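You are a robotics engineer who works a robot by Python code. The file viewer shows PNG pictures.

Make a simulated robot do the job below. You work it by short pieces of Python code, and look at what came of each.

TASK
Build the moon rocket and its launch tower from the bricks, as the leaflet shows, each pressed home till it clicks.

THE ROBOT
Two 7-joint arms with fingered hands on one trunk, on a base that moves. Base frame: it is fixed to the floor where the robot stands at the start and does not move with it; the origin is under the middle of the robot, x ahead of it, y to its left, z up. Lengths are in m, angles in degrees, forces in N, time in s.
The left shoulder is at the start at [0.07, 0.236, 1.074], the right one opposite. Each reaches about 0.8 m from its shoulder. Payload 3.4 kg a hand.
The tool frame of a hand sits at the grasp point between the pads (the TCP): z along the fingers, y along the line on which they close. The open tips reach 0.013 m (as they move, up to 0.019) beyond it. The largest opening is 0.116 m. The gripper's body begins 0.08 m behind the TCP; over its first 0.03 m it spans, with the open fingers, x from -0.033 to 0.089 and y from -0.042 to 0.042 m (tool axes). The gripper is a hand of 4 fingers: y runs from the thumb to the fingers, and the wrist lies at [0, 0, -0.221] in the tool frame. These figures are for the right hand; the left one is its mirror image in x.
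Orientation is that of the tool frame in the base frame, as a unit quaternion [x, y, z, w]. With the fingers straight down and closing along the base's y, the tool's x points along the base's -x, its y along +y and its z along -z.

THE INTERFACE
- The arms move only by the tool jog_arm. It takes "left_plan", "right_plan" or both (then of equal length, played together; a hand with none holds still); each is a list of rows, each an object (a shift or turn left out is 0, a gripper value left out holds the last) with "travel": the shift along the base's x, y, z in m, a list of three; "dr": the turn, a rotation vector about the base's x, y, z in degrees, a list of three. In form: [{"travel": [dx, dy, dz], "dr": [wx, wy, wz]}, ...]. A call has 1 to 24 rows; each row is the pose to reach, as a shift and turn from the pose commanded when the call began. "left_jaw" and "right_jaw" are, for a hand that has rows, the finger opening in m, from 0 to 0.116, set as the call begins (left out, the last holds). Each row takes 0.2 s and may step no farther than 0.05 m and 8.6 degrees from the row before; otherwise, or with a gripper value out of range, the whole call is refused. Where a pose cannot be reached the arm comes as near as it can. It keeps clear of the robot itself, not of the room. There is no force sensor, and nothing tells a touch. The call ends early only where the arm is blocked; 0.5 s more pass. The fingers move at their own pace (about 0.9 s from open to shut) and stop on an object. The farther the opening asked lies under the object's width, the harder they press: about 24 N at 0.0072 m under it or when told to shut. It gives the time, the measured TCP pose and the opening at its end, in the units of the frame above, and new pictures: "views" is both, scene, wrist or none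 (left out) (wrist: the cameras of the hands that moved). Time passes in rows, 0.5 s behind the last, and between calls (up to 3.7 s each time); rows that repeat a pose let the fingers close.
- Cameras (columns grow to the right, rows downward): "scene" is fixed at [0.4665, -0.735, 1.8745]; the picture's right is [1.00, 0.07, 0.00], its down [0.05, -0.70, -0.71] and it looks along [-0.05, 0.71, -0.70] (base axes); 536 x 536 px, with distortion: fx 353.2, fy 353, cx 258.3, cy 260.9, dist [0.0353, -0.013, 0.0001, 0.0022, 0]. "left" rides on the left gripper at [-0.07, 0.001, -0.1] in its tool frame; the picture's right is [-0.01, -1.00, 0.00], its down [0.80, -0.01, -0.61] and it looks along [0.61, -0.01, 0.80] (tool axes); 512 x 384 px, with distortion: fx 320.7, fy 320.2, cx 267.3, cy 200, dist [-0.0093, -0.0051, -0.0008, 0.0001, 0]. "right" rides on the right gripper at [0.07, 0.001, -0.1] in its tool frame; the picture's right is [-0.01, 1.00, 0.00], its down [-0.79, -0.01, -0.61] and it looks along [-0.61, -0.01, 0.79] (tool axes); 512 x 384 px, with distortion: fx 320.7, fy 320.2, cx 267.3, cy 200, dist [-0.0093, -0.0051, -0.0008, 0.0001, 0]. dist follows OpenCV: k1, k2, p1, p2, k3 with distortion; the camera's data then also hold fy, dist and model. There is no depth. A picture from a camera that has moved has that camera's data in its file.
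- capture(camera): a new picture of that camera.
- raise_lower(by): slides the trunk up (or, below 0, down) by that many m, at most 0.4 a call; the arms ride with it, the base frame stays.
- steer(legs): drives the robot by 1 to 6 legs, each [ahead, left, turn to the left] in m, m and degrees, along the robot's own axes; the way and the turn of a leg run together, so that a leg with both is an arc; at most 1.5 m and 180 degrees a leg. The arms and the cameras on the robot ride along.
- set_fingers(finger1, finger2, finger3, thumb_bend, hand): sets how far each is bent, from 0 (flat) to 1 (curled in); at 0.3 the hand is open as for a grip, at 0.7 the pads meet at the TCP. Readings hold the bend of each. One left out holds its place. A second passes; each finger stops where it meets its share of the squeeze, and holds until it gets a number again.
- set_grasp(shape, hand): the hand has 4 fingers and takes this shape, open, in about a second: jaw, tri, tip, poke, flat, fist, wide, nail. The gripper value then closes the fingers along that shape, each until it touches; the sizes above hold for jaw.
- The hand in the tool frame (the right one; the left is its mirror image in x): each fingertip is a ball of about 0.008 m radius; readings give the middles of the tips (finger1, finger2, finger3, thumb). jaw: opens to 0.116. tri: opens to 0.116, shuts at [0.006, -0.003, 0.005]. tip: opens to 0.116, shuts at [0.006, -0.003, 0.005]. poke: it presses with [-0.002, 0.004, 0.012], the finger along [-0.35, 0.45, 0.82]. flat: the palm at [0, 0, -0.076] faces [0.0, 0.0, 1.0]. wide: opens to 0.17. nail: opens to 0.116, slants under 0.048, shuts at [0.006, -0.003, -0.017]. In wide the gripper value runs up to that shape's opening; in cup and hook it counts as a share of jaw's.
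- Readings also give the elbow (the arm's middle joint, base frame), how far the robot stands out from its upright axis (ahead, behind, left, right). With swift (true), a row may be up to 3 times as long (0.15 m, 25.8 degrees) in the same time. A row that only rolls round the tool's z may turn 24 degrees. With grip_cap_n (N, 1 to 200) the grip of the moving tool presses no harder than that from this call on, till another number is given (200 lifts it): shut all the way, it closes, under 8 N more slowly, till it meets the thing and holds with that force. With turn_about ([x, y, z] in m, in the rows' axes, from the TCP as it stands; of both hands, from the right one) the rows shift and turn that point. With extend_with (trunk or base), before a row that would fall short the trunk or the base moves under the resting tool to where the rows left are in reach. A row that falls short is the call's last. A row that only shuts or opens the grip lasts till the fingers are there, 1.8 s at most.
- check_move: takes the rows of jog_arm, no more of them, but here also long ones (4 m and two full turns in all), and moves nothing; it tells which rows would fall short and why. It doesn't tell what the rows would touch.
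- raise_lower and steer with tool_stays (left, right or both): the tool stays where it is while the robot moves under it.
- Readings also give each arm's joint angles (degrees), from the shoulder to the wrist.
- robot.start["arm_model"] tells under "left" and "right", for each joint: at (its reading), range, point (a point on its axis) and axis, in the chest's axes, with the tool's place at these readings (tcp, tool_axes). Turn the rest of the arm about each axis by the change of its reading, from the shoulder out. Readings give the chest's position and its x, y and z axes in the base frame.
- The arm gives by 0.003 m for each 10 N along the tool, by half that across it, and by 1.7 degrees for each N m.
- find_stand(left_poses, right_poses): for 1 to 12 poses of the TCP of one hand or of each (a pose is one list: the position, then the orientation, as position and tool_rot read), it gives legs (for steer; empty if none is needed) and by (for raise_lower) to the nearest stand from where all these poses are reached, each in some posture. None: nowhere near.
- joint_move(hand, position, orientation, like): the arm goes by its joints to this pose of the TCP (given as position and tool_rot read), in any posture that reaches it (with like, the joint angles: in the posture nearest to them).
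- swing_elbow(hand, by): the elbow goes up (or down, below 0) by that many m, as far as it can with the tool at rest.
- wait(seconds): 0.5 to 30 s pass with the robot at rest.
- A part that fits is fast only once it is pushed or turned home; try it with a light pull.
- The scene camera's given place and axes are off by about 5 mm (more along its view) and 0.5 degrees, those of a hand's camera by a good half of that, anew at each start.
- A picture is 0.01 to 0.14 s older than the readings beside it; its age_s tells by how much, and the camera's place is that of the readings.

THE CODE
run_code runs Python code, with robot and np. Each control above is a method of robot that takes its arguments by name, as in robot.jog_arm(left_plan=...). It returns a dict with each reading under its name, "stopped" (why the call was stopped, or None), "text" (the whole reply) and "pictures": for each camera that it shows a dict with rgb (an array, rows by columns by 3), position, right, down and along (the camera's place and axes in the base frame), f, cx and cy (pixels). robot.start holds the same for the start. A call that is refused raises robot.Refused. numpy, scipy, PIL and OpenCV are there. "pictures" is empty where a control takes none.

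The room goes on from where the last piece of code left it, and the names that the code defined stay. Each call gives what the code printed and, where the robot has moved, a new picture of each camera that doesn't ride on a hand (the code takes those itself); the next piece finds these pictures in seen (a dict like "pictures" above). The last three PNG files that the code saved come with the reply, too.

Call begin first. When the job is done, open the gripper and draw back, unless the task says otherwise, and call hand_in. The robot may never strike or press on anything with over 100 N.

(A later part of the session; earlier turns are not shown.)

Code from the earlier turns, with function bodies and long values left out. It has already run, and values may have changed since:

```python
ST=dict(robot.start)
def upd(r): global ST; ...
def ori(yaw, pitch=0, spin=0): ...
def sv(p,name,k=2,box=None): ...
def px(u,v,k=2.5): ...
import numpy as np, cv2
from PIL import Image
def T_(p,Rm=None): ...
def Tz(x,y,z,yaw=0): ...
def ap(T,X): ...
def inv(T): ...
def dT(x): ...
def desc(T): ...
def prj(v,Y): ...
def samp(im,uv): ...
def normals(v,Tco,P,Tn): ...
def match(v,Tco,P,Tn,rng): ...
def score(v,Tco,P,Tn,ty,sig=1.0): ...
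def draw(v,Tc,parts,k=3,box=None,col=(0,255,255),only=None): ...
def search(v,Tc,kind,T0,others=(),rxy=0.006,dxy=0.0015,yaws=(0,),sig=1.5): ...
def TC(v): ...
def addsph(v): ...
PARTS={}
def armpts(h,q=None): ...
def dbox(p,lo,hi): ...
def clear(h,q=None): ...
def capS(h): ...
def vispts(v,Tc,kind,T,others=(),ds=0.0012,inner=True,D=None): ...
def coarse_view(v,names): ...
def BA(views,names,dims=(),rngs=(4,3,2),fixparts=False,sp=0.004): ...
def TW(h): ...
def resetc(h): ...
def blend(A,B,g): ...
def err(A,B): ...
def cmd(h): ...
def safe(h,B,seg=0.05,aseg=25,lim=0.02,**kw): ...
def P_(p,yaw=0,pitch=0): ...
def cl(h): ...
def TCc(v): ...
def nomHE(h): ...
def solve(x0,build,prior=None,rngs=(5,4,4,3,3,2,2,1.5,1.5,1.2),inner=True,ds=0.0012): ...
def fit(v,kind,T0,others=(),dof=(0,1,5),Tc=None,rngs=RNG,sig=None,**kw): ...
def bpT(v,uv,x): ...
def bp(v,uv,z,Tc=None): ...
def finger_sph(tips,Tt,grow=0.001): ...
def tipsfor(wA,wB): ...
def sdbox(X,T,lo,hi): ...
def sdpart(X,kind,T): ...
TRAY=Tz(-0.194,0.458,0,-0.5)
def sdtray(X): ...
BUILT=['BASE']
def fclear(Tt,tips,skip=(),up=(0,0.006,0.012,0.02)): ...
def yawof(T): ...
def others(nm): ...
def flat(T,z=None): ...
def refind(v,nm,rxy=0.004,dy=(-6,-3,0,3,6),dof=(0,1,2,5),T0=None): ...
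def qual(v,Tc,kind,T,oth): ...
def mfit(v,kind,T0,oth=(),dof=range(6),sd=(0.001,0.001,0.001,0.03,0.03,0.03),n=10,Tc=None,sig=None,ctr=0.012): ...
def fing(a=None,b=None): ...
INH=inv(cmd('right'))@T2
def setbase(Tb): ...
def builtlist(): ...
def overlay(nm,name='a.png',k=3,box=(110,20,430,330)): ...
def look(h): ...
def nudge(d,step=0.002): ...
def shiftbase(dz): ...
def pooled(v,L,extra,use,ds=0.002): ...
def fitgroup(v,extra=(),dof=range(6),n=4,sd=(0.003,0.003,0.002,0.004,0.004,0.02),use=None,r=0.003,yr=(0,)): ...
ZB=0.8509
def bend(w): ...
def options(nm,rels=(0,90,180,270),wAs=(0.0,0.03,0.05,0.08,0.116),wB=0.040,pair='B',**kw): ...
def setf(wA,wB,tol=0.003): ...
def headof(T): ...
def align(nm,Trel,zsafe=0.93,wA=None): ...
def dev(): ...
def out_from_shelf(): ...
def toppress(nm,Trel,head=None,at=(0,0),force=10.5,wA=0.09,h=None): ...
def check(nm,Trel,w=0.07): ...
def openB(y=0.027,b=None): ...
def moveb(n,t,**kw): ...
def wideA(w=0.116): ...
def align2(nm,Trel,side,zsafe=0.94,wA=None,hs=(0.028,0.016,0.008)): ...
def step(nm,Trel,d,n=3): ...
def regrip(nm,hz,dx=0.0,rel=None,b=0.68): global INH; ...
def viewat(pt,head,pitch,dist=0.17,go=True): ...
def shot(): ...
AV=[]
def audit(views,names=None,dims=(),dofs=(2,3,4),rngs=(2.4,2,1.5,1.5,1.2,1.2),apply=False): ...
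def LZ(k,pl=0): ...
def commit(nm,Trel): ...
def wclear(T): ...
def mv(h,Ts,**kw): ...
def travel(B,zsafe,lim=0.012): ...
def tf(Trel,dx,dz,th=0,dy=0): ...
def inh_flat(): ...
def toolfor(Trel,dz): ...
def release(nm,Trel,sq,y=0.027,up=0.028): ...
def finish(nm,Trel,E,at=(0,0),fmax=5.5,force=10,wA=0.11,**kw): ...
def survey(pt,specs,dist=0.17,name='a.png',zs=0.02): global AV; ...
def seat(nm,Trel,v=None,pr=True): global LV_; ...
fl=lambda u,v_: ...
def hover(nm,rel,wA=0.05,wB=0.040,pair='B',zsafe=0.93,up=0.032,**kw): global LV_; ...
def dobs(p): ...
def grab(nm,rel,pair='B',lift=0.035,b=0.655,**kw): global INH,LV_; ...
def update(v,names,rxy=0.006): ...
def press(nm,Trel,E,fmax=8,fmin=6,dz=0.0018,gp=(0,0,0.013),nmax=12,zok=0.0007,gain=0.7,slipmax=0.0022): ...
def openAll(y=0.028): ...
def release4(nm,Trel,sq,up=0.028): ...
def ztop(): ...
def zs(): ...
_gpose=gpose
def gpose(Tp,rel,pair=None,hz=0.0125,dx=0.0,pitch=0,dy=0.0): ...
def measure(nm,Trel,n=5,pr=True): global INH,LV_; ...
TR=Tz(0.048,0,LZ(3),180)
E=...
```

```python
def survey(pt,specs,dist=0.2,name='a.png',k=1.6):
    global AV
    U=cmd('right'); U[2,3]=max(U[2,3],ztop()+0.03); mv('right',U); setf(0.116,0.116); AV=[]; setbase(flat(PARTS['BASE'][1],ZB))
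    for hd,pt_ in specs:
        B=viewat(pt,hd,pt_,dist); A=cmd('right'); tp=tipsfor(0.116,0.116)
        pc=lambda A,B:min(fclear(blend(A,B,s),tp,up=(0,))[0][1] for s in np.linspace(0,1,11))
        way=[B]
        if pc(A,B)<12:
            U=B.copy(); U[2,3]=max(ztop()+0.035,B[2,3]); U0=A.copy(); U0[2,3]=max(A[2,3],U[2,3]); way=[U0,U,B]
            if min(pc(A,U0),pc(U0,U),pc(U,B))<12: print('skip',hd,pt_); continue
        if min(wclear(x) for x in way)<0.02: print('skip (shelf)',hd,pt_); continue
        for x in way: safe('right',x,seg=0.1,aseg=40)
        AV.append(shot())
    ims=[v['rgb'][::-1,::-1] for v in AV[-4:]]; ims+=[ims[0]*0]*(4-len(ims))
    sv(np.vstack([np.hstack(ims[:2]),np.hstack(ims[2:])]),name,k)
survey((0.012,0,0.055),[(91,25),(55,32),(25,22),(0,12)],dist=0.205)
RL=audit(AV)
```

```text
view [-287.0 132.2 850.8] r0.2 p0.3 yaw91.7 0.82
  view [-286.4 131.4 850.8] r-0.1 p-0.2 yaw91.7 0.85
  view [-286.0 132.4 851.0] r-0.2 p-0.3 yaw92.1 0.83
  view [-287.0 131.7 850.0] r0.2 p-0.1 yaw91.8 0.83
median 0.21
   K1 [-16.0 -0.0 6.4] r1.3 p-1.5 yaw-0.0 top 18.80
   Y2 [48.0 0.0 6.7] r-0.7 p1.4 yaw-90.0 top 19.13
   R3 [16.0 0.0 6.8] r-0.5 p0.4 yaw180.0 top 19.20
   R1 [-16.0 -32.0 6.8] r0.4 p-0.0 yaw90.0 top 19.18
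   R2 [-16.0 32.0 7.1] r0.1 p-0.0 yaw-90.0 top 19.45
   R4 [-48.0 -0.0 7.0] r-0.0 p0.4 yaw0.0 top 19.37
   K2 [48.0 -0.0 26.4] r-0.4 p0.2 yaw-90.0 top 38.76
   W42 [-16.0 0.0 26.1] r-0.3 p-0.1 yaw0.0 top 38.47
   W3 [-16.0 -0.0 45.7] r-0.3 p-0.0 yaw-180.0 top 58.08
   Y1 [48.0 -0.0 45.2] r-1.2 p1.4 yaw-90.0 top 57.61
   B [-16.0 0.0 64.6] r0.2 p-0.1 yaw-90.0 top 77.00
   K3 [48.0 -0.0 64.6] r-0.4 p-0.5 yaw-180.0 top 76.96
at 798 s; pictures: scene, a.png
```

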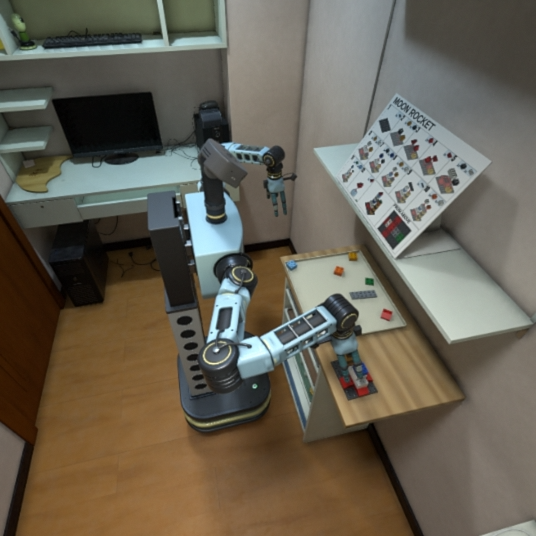

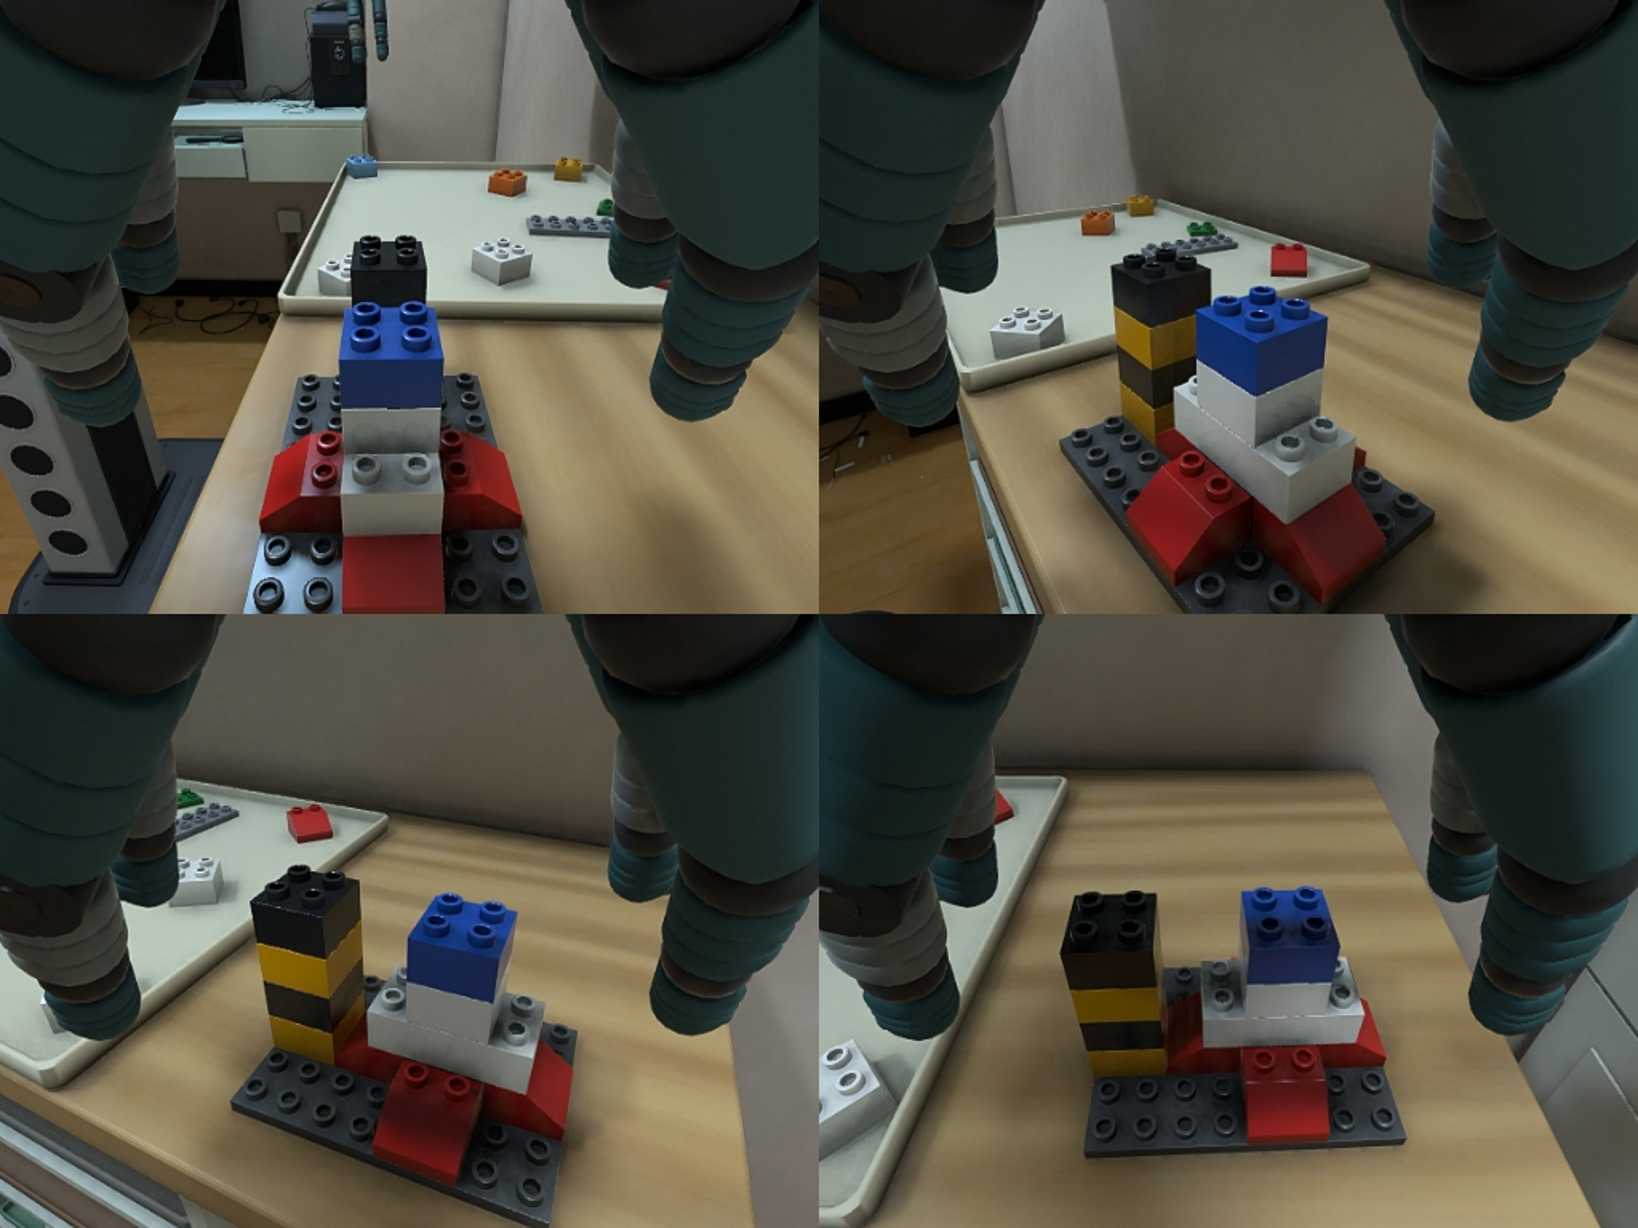

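```python
U=cmd('right'); U[2,3]=zs(); mv('right',U); safe('right',P_((-0.30,0.2,zs()),20,0),seg=0.1)
options('W2',hz=0.012,wAs=(0.03,0.05,0.08)); options('W1',hz=0.0125,wAs=(0.0,0.03,0.05,0.08))
hover('W2',90,wA=0.05,hz=0.012,zsafe=zs(),up=0.03)
grab('W2',90,hz=0.012,lift=0.031,b=0.638); wideA(0.1)
TR=Tz(-0.016,0,LZ(4),-90)
E=align('W2',TR,zsafe=zs()); cl('right')
if np.abs(E[:2,3]).max()<0.0009: E=finish('W2',TR,E,force=10,fmax=4)
```

```text
W2 rel 0 head 32 [(0.03, ('W1', 46.9)), (0.05, ('W1', 48.3)), (0.08, ('tray', -6.8))]
W2 rel 90 head 122 [(0.03, ('R5', 43.1)), (0.05, ('tray', 3.5)), (0.08, ('tray', -4.0))]
W2 rel 180 head 212 [(0.03, ('GP', 40.9)), (0.05, ('GP', 37.2)), (0.08, ('GP', 34.0))]
W2 rel 270 head 302 [(0.03, ('GP', 43.7)), (0.05, ('GP', 38.4)), (0.08, ('GP', 26.4))]
W1 rel 0 head 45 [(0.0, ('tray', -7.3)), (0.03, ('tray', -7.8)), (0.05, ('tray', -0.6)), (0.08, ('tray', 0.1))]
W1 rel 90 head 135 [(0.0, ('tray', -7.9)), (0.03, ('tray', -0.4)), (0.05, ('tray', -0.4)), (0.08, ('tray', -0.4))]
W1 rel 180 head 225 [(0.0, ('tray', 0.1)), (0.03, ('tray', 0.1)), (0.05, ('tray', 0.1)), (0.08, ('tray', 0.1))]
W1 rel 270 head 315 [(0.0, ('tray', -3.0)), (0.03, ('tray', -7.5)), (0.05, ('tray', -0.5)), (0.08, ('tray', -0.4))]
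W2 [-204.9 329.3 854.8] r0.0 p0.0 yaw32.0 {'n': 254, 'inl': 0.83, 'med': 0.23} moved [-0.5 -0.1 -0.2  0.   0.  -0.4]
right W [-0.1943  0.3147  0.9019] z [ 0.002 -0.001 -1.   ] x [ 0.539 -0.842  0.002] w 0.0531 q [66.3, 56.7, -60.1, 104.3, -100.3, 102.3, 10.5] el [-0.43  0.13  1.06] stop None
   clear {'up': 0.211, 'fore': 0.022, 'hand': 0.022, 'cam': 0.132}
  at grasp [ 0.2  0.1 -0.8 -0.2 -0.   0.2] [-0.5  1.   0.   0.   0.  -0.2] 0.88
  tips [[34.1, 5.5], [21.8, 6.4], [-21.6, 5.0], [-34.0, 4.8]] [0.52, 0.6, 0.61, 0.52]
  tips [[34.1, 5.5], [20.5, 4.7], [-21.3, 6.7], [-34.0, 4.8]] [0.52, 0.61, 0.6, 0.52]
  held [-19.5 0.0 17.0] r-180.0 p-0.7 yaw-90.3 {'n': 234, 'inl': 0.96, 'med': 0.12, 'sd': [0.1, 0.2, 0.3, 5.6, 8.5, 5.9], 'q': 4.32}
  off [0.2 0.5 16.5] r0.1 p-0.0 yaw0.2 | inhand [-19.1 -0.4 16.3] r180.0 p-0.1 yaw-90.4 0.91 | base [-286.0 131.5 851.0] r-0.0 p0.1 yaw91.8 0.85
  off [0.1 -1.1 8.1] r-0.2 p-0.0 yaw-0.4 | inhand [-19.1 -0.4 16.3] r-179.9 p0.1 yaw-90.3 0.93 | base [-286.1 133.1 850.9] r-0.1 p-0.2 yaw92.1 0.85
  off [-0.3 0.1 5.8] r0.1 p0.0 yaw0.0 | inhand [-19.1 -0.4 16.2] r-179.9 p-0.1 yaw-90.3 0.93 | base [-285.9 132.9 851.0] r-0.1 p-0.1 yaw92.1 0.86
right W [-0.2855  0.0968  0.9568] z [-0.001  0.004 -1.   ] x [ 0.028 -1.    -0.004] w 0.0995 q [59.9, 95.0, -50.7, 103.8, -85.1, 98.3, 8.4] el [-0.59  0.07  1.13] stop None
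   clear {'up': 0.336, 'fore': 0.042, 'hand': 0.042, 'cam': 0.132}
   press [0.3 0.7 4.7] r0.2 p-0.1 yaw0.1 give 0.7 / -0.1 slip 0.1
   press [0.4 0.6 4.4] r-0.6 p-0.2 yaw0.0 give 1.8 / 1.4 slip 0.4
   press [0.4 0.6 4.3] r-0.5 p-0.2 yaw0.1 give 3.2 / 3.1 slip 0.8
   press [0.4 0.6 4.3] r-0.5 p-0.2 yaw0.1 give 4.8 / 4.5 slip 1.1
   opened 1 [ 32.  -32.4]
  seat W2 [-0.0 -0.1 3.4] r0.8 p-0.3 yaw-0.0 0.91 | xy fixed [-0.0 0.0 3.4] r0.9 p-0.4 yaw-0.0 0.93 | base [-286.5 132.0 851.4] r-0.0 p0.0 yaw92.1 0.83
   top press [ 5.   7.7 10.4] travel 11.8 [ 0.8 -0.2 10.4  0.5 -0.5 -0.2]
  tips [[58.8, 6.0], [40.0, 4.6], [-40.8, 6.0], [-57.9, 4.3]] [0.35, 0.47, 0.47, 0.34]
  seat W2 [-0.1 -0.2 0.1] r-0.5 p-0.0 yaw0.2 0.9 | xy fixed [0.0 -0.0 -0.1] r-0.3 p-0.4 yaw0.0 0.9 | base [-286.9 131.8 850.6] r-0.0 p-0.1 yaw92.1 0.85
committed W2
at 839 s; pictures: scene, g.png, p.png, r.png
```

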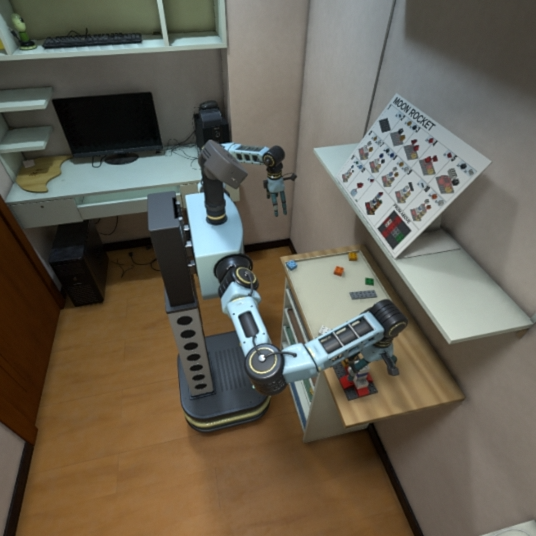

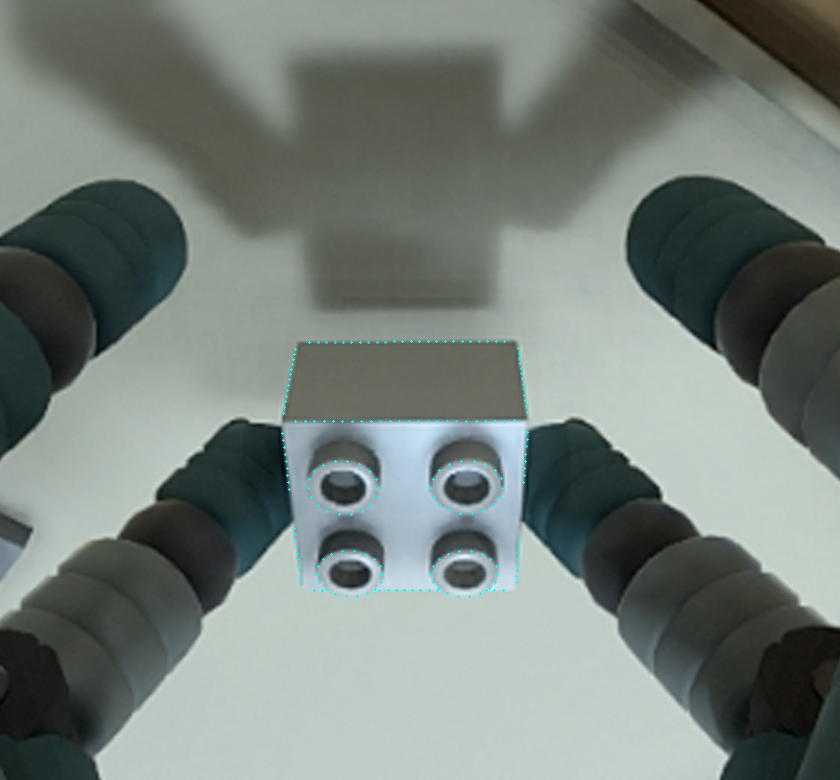

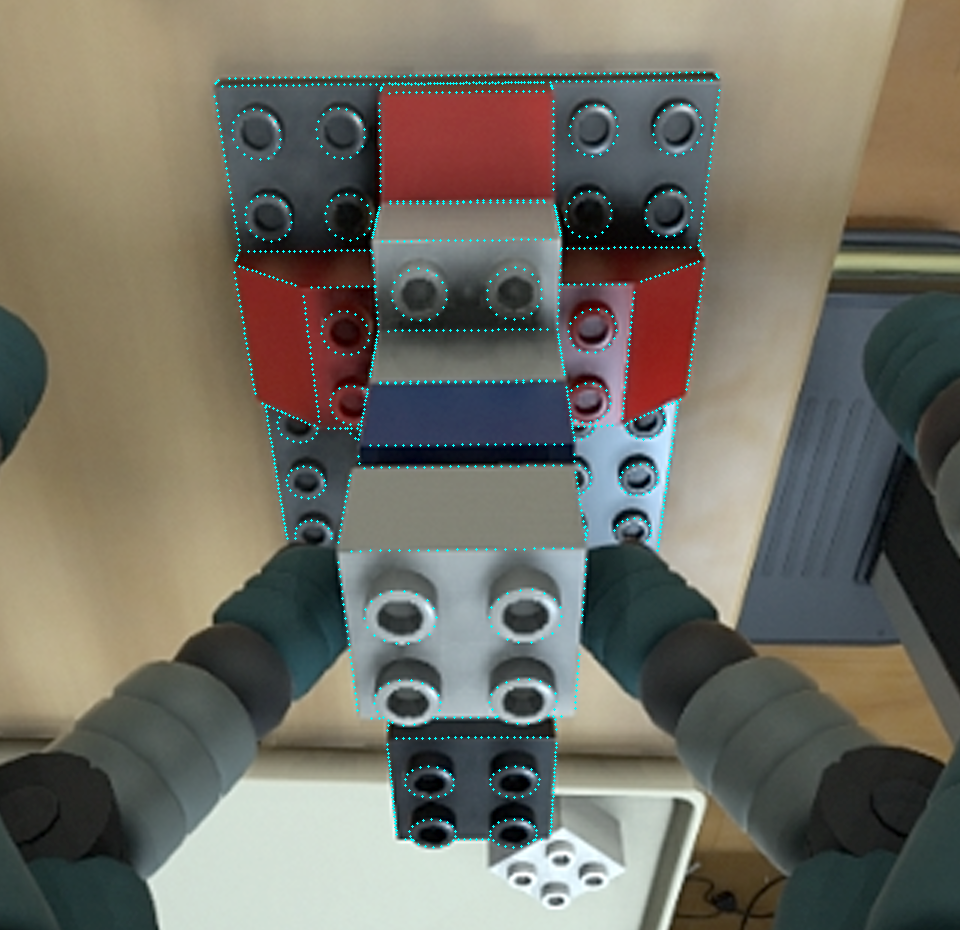

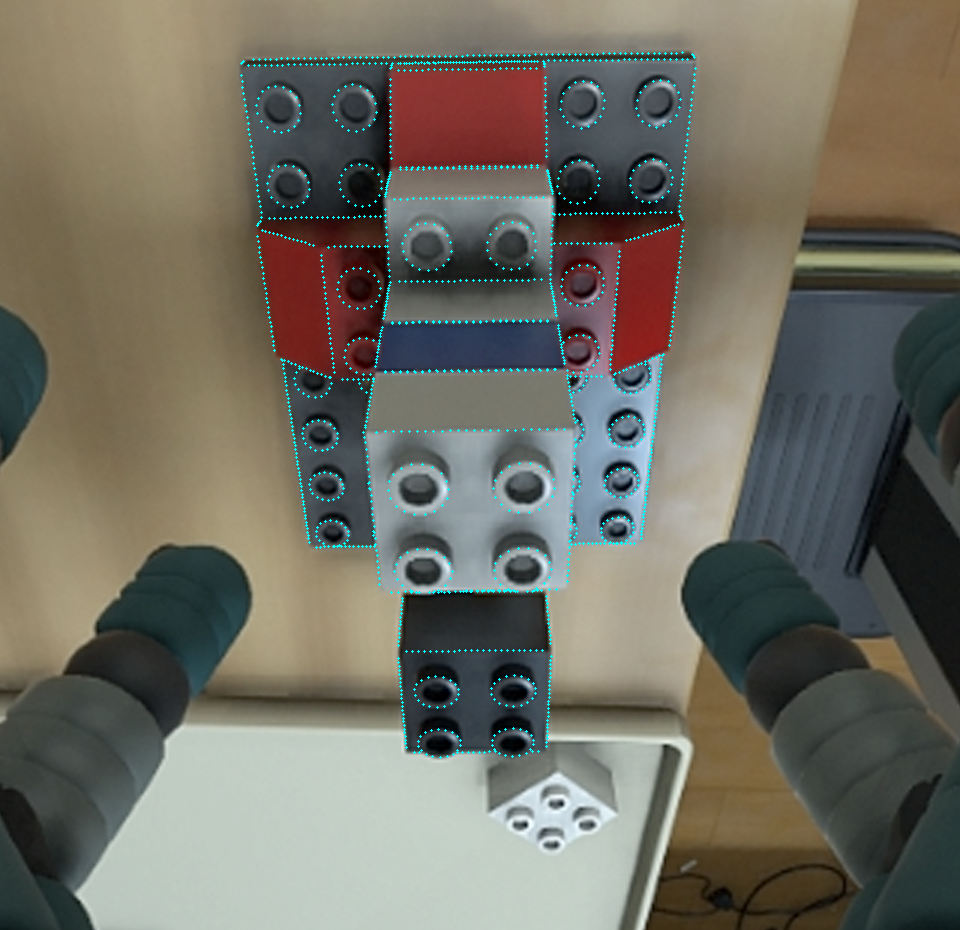

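```python
_clear=clear
def clear(h,q=None):
    out=_clear(h,q)
    if h=='right':
        a=armpts(h,q); Tb=PARTS['BASE'][1]
        for nm,p0,p1,r in [('upM',a['sh'],a['el'],0.06),('foreM',a['el'],a['wr'],0.05)]:
            X=p0+(p1-p0)*np.linspace(0,1,15)[:,None]; out[nm]=round(float(sdbox(X,Tb,[-0.034,-0.018,0],[0.066,0.018,ztop()-ZB]).min()-r),3)
    return out
travel(P_((-0.30,0.33,zs()),73,0),zs())
moveb(-0.665,0.68); cl('right')
setf(0.03,0.038)
travel(P_((-0.13,0.585,0.902),60,0),0.91); cl('right')
v=look('right'); update(v,['Y3','O']); Image.fromarray(draw(v,v['Tc'],[tuple(PARTS['Y3'])],2.5)).save('a.png'); vy=v
```

```text
base [-0.6673  0.6764  0.    ] 17.4 None
right W [-0.2979  0.4236  1.0002] z [-0.005  0.002 -1.   ] x [-0.293 -0.956 -0.   ] w 0.1028 q [78.9, 67.6, -56.3, 126.2, -79.0, 111.3, 76.5] el [-0.47  0.19  1.11] stop None
   clear {'up': 0.225, 'fore': 0.053, 'hand': 0.053, 'cam': 0.129, 'upM': 0.159, 'foreM': 0.167}
right W [-0.1306  0.5851  0.9032] z [-0.001 -0.003 -1.   ] x [-0.502 -0.865  0.003] w 0.0329 q [82.7, 23.2, -77.5, 78.4, -98.7, 98.0, 84.0] el [-0.33  0.35  1.08] stop None
   clear {'up': 0.114, 'fore': 0.021, 'hand': 0.021, 'cam': 0.152, 'upM': 0.149, 'foreM': 0.159}
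  Y3 [-68.8 616.5 855.0] r0.0 p0.0 yaw72.8 {'n': 154, 'inl': 0.85, 'med': 0.12} [ 1.  -0.5  0.   0.   0.  -0.3]
  O [-156.7 553.1 855.0] r0.0 p0.0 yaw50.1 {'n': 228, 'inl': 0.78, 'med': 0.29} [ 1.3 -1.4  0.   0.   0.  -0.1]
at 855 s; pictures: scene, a.png
```

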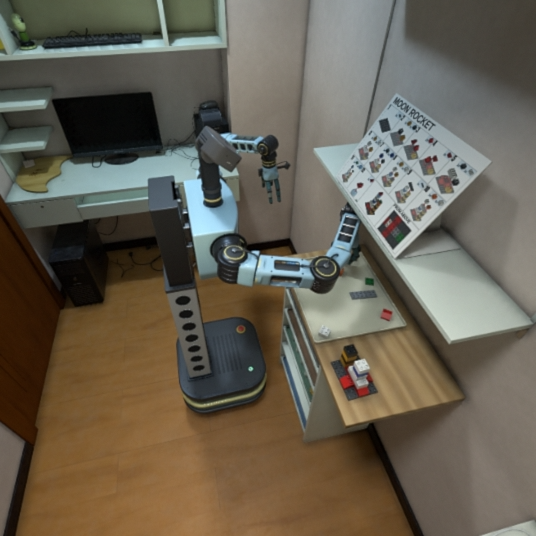

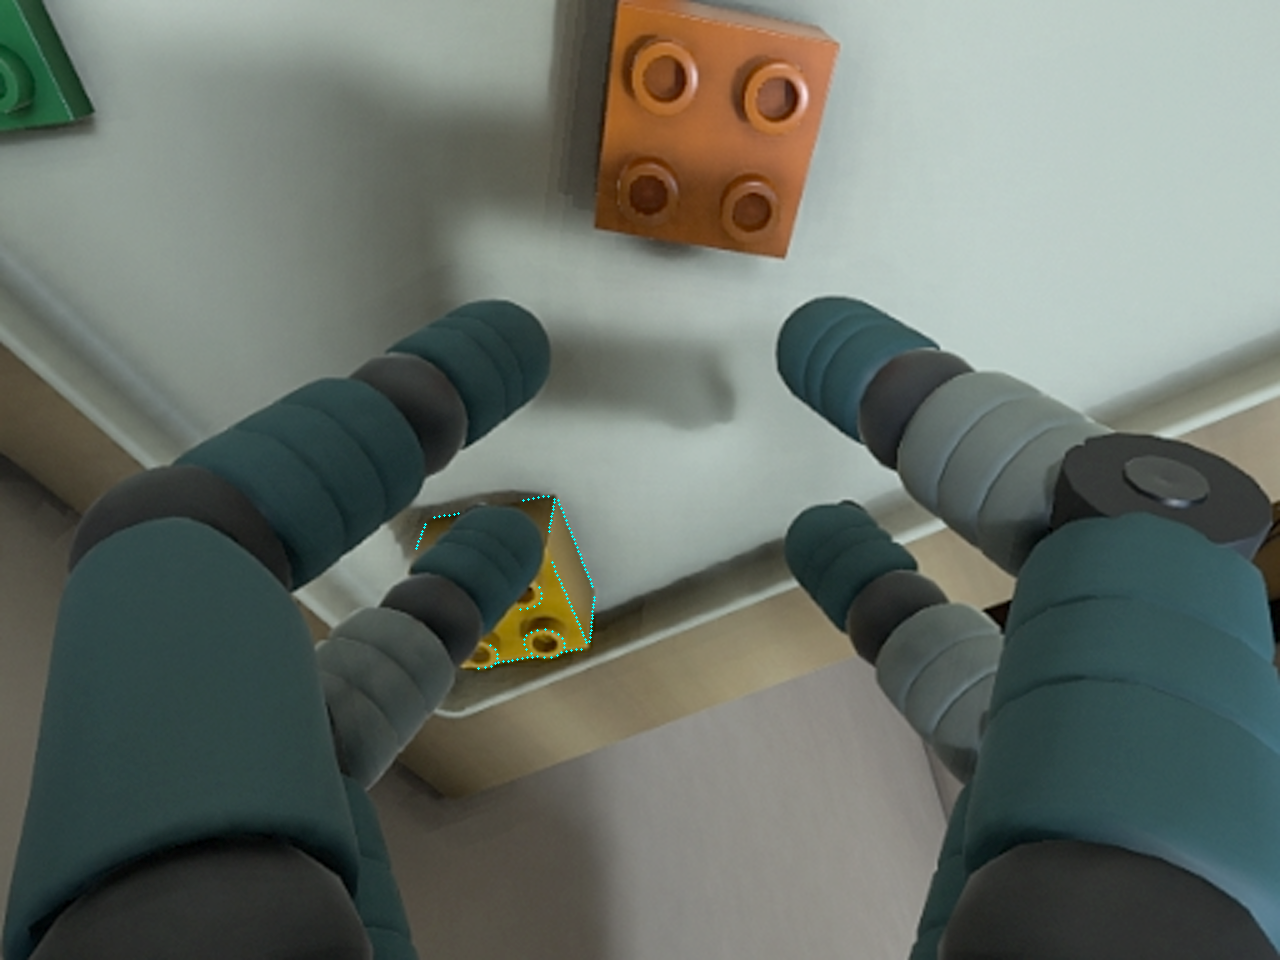

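```python
for uv in [(0,452),(60,500),(400,762),(445,797)]: print('table edge',bp(vy,px(*uv),0.851))
for uv in [(0,312),(130,452),(305,592)]: print('rim inner',bp(vy,px(*uv),0.868), ap(inv(TRAY),bp(vy,px(*uv),0.868)))
tp=np.array(ST['right_fingertips']); G=gpose(PARTS['Y3'][1],0,'B',hz=0.0125); C,r=finger_sph(tp,G,0)
print('max n of fingers',(C[:,0]+r).max(),fclear(G,tp),wclear(T_([0,0,0.03])@G))
```

```text
table edge [0.0158 0.5342 0.851 ]
table edge [0.0163 0.5499 0.851 ]
table edge [0.0176 0.6703 0.851 ]
table edge [0.0181 0.6926 0.851 ]
rim inner [-0.0333  0.5148  0.868 ] [0.1602 0.0582 0.868 ]
rim inner [-0.0277  0.5466  0.868 ] [0.1655 0.0901 0.868 ]
rim inner [-0.0293  0.5927  0.868 ] [0.1635 0.1361 0.868 ]
max n of fingers -0.00847676655411032 [('tray', -0.4), ('Y3', 3.7), ('O', 32.5)] 0.02299999999999995
at 855 s; pictures: none, as the robot has not moved
```

```python
G=gpose(PARTS['Y3'][1],0,'B',hz=0.0125)
safe('right',T_([0,0,0.03])@G,seg=0.03,lim=0.012); cl('right')
v=look('right'); update(v,['Y3']); Image.fromarray(draw(v,v['Tc'],[tuple(PARTS['Y3'])],2)).save('h.png')
grab('Y3',0,hz=0.0125,lift=0.031,b=0.638)
```

```text
right W [-0.0739  0.5972  0.9021] z [-0.004 -0.005 -1.   ] x [-0.295 -0.955  0.006] w 0.0329 q [85.8, 10.8, -78.9, 53.5, -99.5, 95.9, 59.1] el [-0.32  0.41  1.1 ] stop None
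   clear {'up': 0.096, 'fore': 0.02, 'hand': 0.02, 'cam': 0.078, 'upM': 0.202, 'foreM': 0.212}
  Y3 [-69.2 616.9 855.0] r0.0 p0.0 yaw73.0 {'n': 254, 'inl': 0.91, 'med': 0.16} [-0.4  0.5  0.   0.   0.   0.3]
  at grasp [-0.9 -0.4  0.  -0.4  0.2  0.2] [-0.8 -0.3 -0.3  0.  -0.  -0.5] 0.93
  tips [[24.6, 5.0], [21.4, 2.8], [-21.7, 3.5], [-24.2, 4.7]] [0.59, 0.61, 0.6, 0.59]
  tips [[24.6, 5.0], [20.7, 7.2], [-21.5, 6.7], [-24.2, 4.7]] [0.59, 0.6, 0.6, 0.59]
  held [-18.9 -0.2 18.5] r179.9 p-0.7 yaw-179.5 {'n': 234, 'inl': 0.9, 'med': 0.21, 'sd': [0.3, 0.1, 0.3, 8.9, 6.1, 6.3], 'q': 3.02}
at 863 s; pictures: scene, h.png, g.png
```

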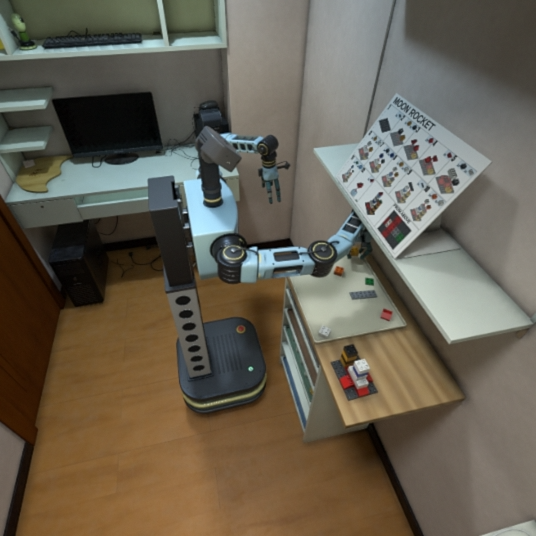

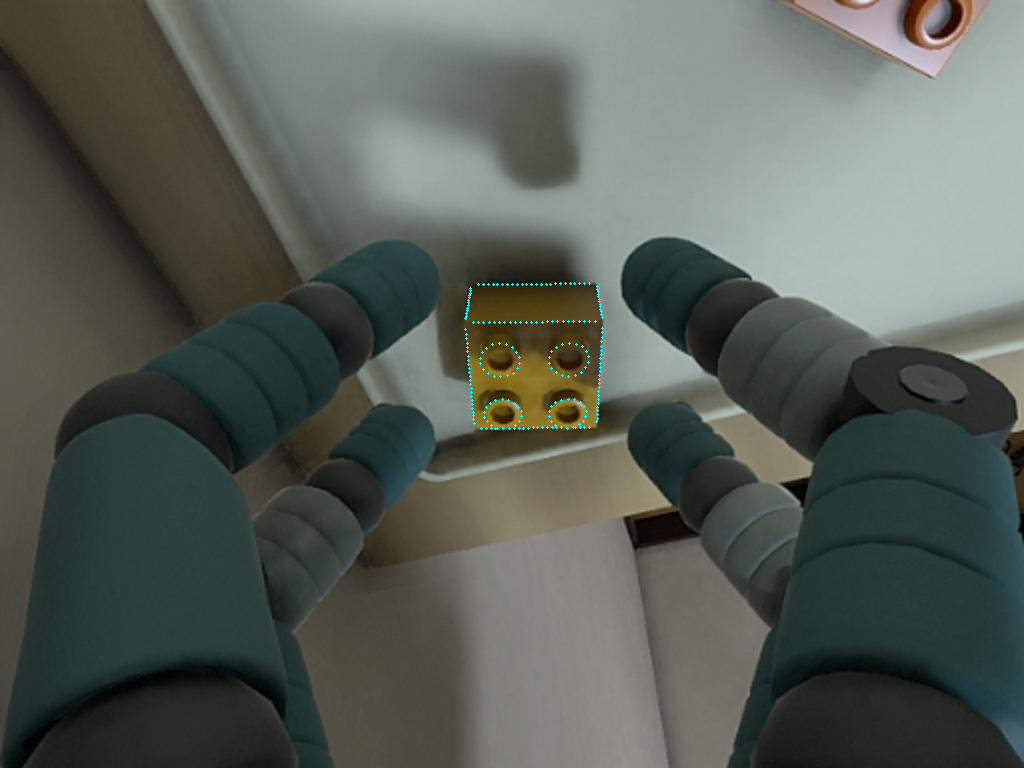

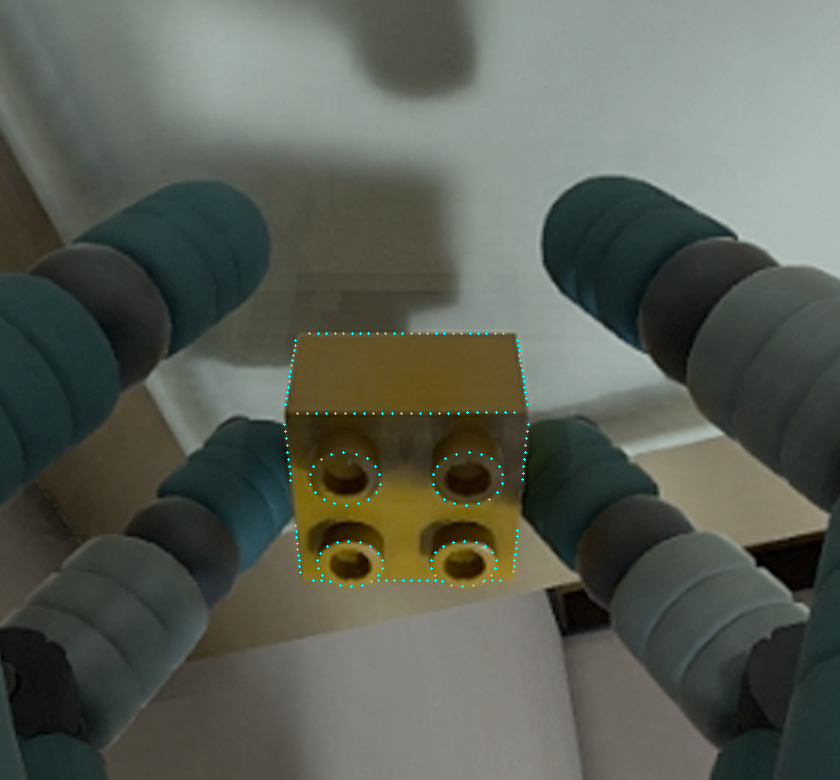

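```python
def trunk(z):
    dz=z-ST['chest position'][2]
    if abs(dz)>0.015:
        upd(robot.raise_lower(by=float(dz),tool_stays='right')); resetc('left'); e=dev()
        if np.abs(e[:3]).max()>2.0: resetc('right')
        for i in range(3): mv('right',T_([0,0,0.002*(-1)**i])@cmd('right'))
    print('chest',ST['chest position'][2],'left z',ST['left_position'][2])
travel(P_((-0.30,0.52,0.96),85,0),0.92); wideA(0.1)
moveb(-0.68,0.52); trunk(1.17); cl('right')
TR=Tz(0.048,0,LZ(4),0)
E=align('Y3',TR,zsafe=zs()); cl('right')
```

```text
base [-0.6766  0.5193  0.    ] 17.9 None
chest 1.1688 left z 1.0448
right W [-0.3118  0.3666  0.9642] z [ 0.001 -0.002 -1.   ] x [-0.086 -0.996  0.002] w 0.1005 q [80.2, 53.0, -76.6, 128.5, -91.3, 98.1, 79.7] el [-0.42  0.08  1.14] stop None
   clear {'up': 0.17, 'fore': 0.068, 'hand': 0.068, 'cam': 0.15, 'upM': 0.161, 'foreM': 0.166}
  off [0.9 3.6 18.0] r-0.0 p0.7 yaw0.7 | inhand [-18.9 2.4 17.7] r-179.9 p-0.6 yaw-180.0 0.92 | base [-286.2 131.5 849.6] r0.1 p-0.3 yaw92.0 0.8
  off [-0.4 0.9 7.9] r0.0 p0.2 yaw0.1 | inhand [-19.0 2.5 17.7] r-179.8 p-0.5 yaw-180.0 0.92 | base [-285.7 131.4 849.8] r0.2 p-0.0 yaw91.8 0.79
  off [0.3 -0.7 5.5] r0.3 p0.6 yaw-0.4 | inhand [-19.0 2.5 17.7] r-179.7 p-0.5 yaw-180.0 0.93 | base [-286.1 131.4 849.9] r0.2 p-0.2 yaw92.3 0.77
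  off [0.1 0.3 5.5] r0.2 p0.2 yaw0.0 | inhand [-19.0 2.5 17.8] r-179.8 p-0.5 yaw-180.0 0.92 | base [-285.7 130.9 850.4] r0.1 p-0.0 yaw92.2 0.75
right W [-0.2856  0.1593  0.9582] z [-0.     0.007 -1.   ] x [ 0.04  -0.999 -0.007] w 0.1005 q [73.3, 85.2, -70.8, 119.0, -89.6, 92.5, 31.5] el [-0.56  0.02  1.17] stop None
   clear {'up': 0.299, 'fore': 0.041, 'hand': 0.041, 'cam': 0.13, 'upM': 0.276, 'foreM': 0.172}
at 885 s; pictures: scene, p.png
```

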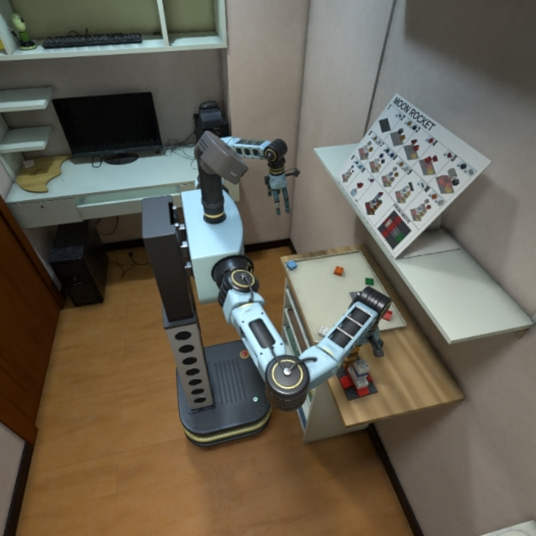

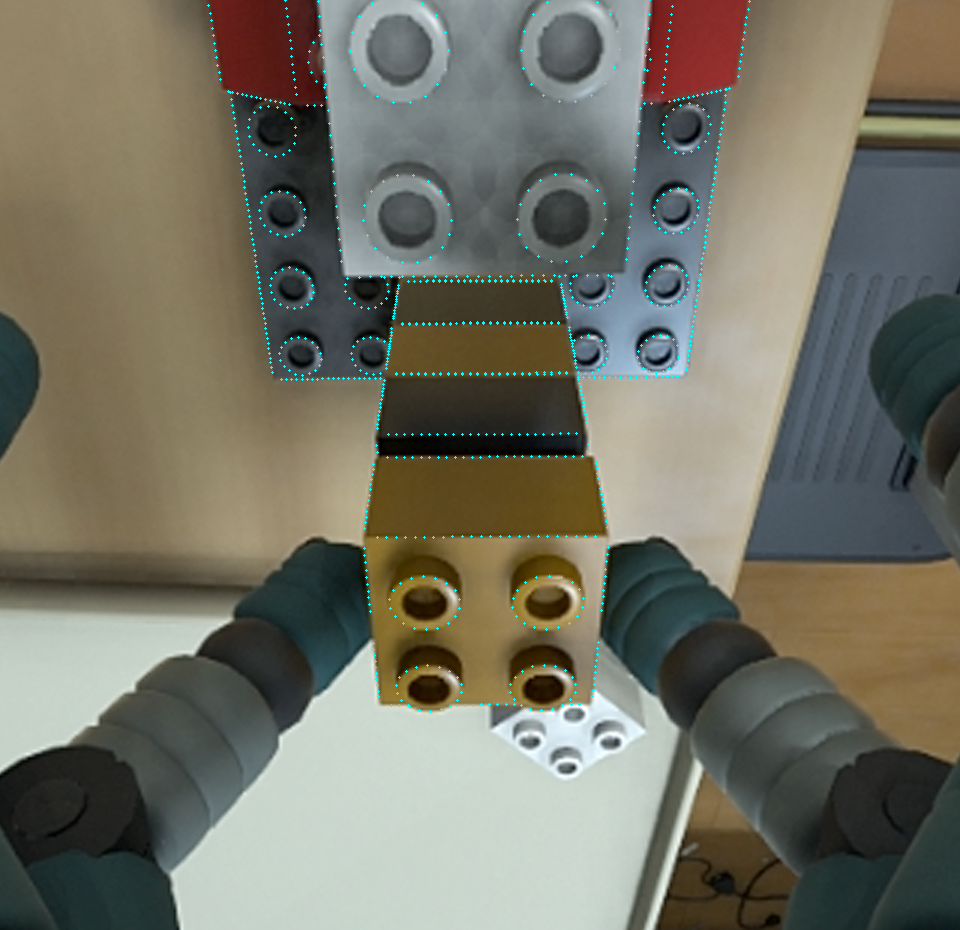

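```python
E=finish('Y3',TR,E,force=10,fmax=4)
for hz in (0.009,0.010):
    options('GP',rels=(0,180),wAs=(0.04,),wB=0.04,pair=None,hz=hz)
print(desc(PARTS['GP'][1]))
```

```text
press [-0.2 -0.0 4.5] r0.3 p-0.0 yaw0.2 give 0.6 / 0.0 slip 0.0
   press [0.1 -0.1 3.7] r0.3 p-0.0 yaw-0.0 give 1.4 / 1.2 slip 0.2
   press [0.3 -0.1 3.3] r0.1 p0.0 yaw-0.1 give 2.4 / 2.3 slip 0.6
   press [0.4 -0.1 3.1] r0.1 p0.0 yaw-0.0 give 3.6 / 2.6 slip 0.9
   press [0.4 -0.1 2.8] r0.0 p0.7 yaw0.1 give 4.2 / 4.6 slip 1.8
   opened 1 [ 31.6 -32.6]
  seat Y3 [0.5 -0.2 2.8] r0.2 p0.4 yaw-0.2 0.89 | xy fixed [0.0 0.0 3.3] r0.6 p0.7 yaw0.0 0.88 | base [-285.9 130.3 850.6] r0.1 p0.1 yaw92.2 0.82
   top press [ 5.4  9.4 10.8] travel 10.5 [-0.1  1.3 10.8  0.5 -0.2 -0.1]
  tips [[58.8, 4.5], [43.2, 5.2], [-42.2, 5.2], [-58.8, 4.6]] [0.35, 0.46, 0.47, 0.35]
  seat Y3 [0.7 -0.2 -0.5] r0.2 p-0.1 yaw-0.1 0.92 | xy fixed [0.0 0.0 0.3] r0.5 p0.4 yaw0.0 0.89 | base [-284.6 130.5 850.2] r-0.2 p-0.0 yaw92.2 0.78
committed Y3
GP rel 0 head 173 [(0.04, ('G', 14.9))]
GP rel 180 head 353 [(0.04, ('G', 14.9))]
GP rel 0 head 173 [(0.04, ('G', 15.4))]
GP rel 180 head 353 [(0.04, ('G', 15.4))]
[-114.2 424.5 855.0] r0.0 p0.0 yaw173.5
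at 898 s; pictures: scene, p.png, r.png
```

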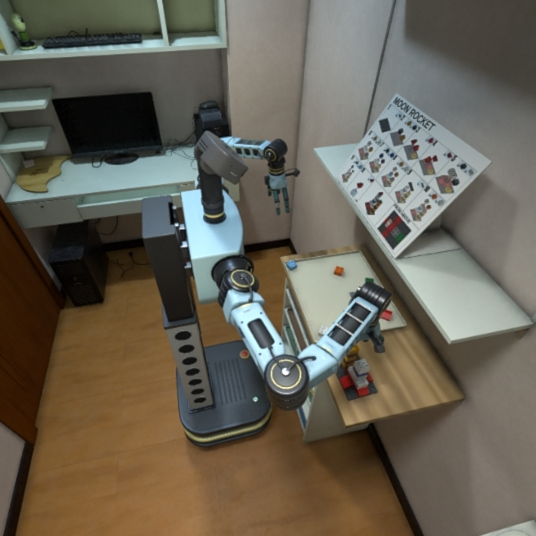

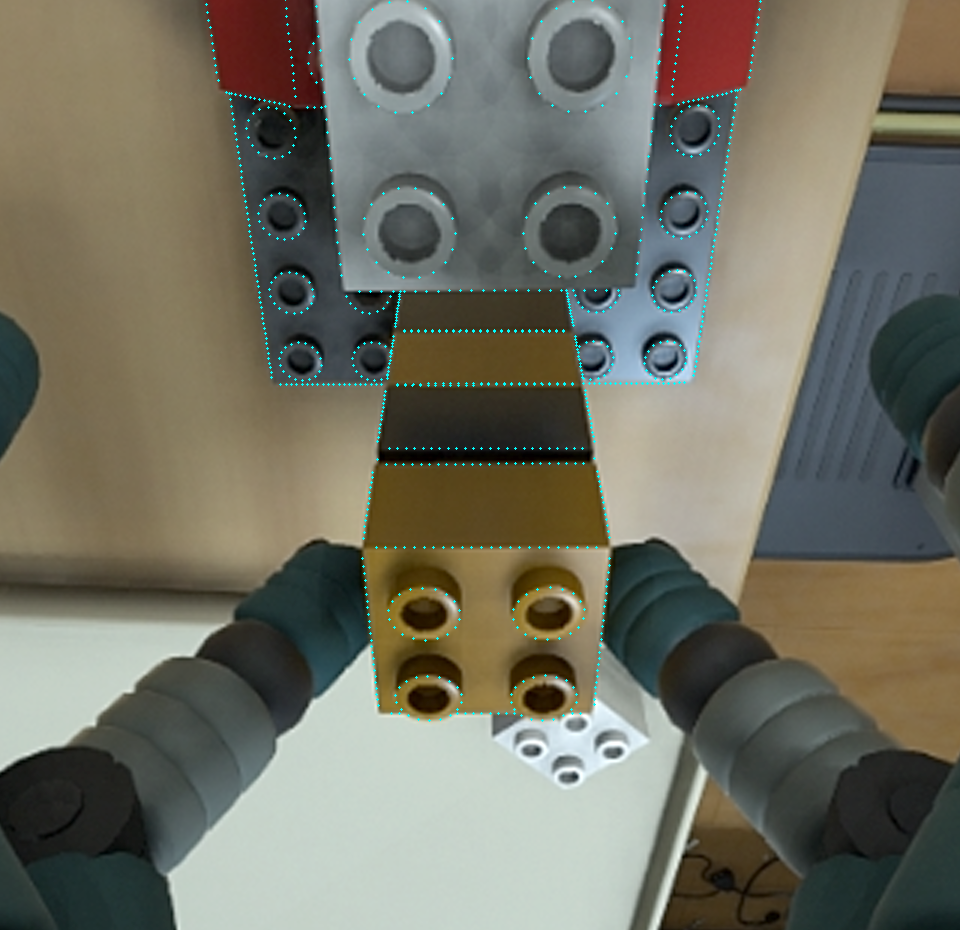

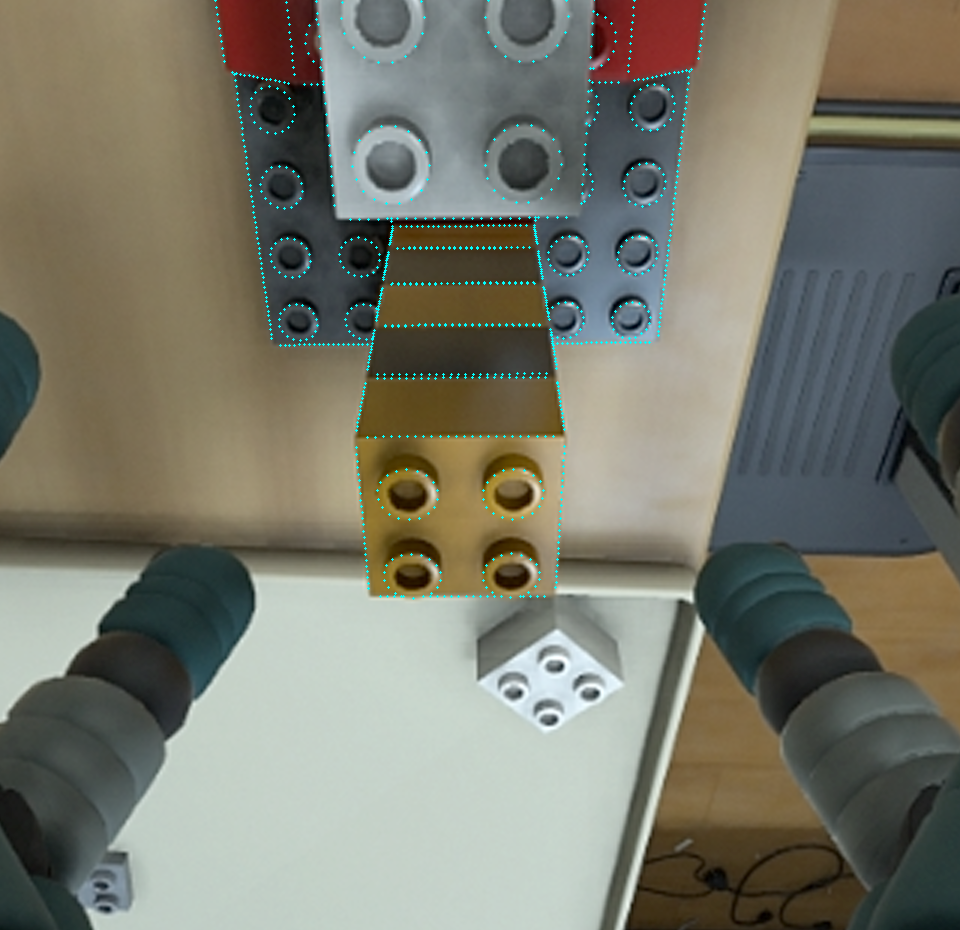

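```python
travel(P_((-0.30,0.36,zs()),20,0),zs()); mv('right',P_((-0.30,0.42,0.93),-6,0)); trunk(1.115)
upd(robot.set_grasp(shape='nail',hand='right'))
for w in (0.048,0.042,0.038):
    mv('right',cmd('right'),jaw=w,hold=6); print(w,ST['right_grip_width'],(np.array(ST['right_fingertips'])*1000).round(1).tolist())
mv('right',cmd('right'),jaw=0.042,hold=6); tp=np.array(ST['right_fingertips']); print((tp*1000).round(1).tolist()); TZ=tp[:,2].mean()
def gnail(Tp,rel,hz,xo=0.0): 
    Rr=ori(yawof(Tp)+rel); return T_(ap(Tp,np.array([0,0,hz]))-Rr.apply([xo,0,TZ]),Rr)
G=gnail(PARTS['GP'][1],180,0.009); print(desc(G))
travel(T_([0,0,0.028])@G,0.88); cl('right')
v=look('right'); Tk,inf=refind(v,'GP',rxy=0.006,dy=(-3,0,3)); print(desc(Tk),inf); PARTS['GP'][1]=Tk
Image.fromarray(draw(v,v['Tc'],[tuple(PARTS['GP'])],2.5)).save('h.png')
```

```text
chest 1.1503 left z 1.0192
0.048 0.0482 [[18.8, 27.8, -14.8], [-18.4, 27.5, -13.4], [-19.7, -28.5, -14.6], [18.9, -28.0, -13.3]]
0.042 0.0414 [[18.6, 27.4, -14.4], [-18.3, 27.1, -15.2], [-19.1, -27.0, -15.2], [17.8, -26.9, -14.5]]
0.038 0.038 [[18.6, 25.7, -16.8], [-19.6, 25.9, -16.0], [-18.2, -26.2, -15.8], [17.9, -25.9, -16.5]]
[[19.2, 26.8, -14.5], [-19.4, 27.1, -15.9], [-19.3, -26.9, -14.2], [17.8, -27.3, -15.0]]
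[-114.2 424.5 849.1] r180.0 p0.0 yaw173.5
right W [-0.1135  0.4247  0.876 ] z [-0.001 -0.004 -1.   ] x [-0.994  0.113  0.   ] w 0.0418 q [71.2, 17.4, -68.0, 67.5, -112.9, 97.3, 141.8] el [-0.35  0.23  1.07] stop None
   clear {'up': 0.136, 'fore': 0.047, 'hand': 0.047, 'cam': 0.174, 'upM': 0.066, 'foreM': 0.076}
[-114.4 422.1 855.2] r0.0 p0.0 yaw170.5 {'n': 558, 'inl': 0.31, 'med': 0.66}
at 922 s; pictures: scene, h.png
```

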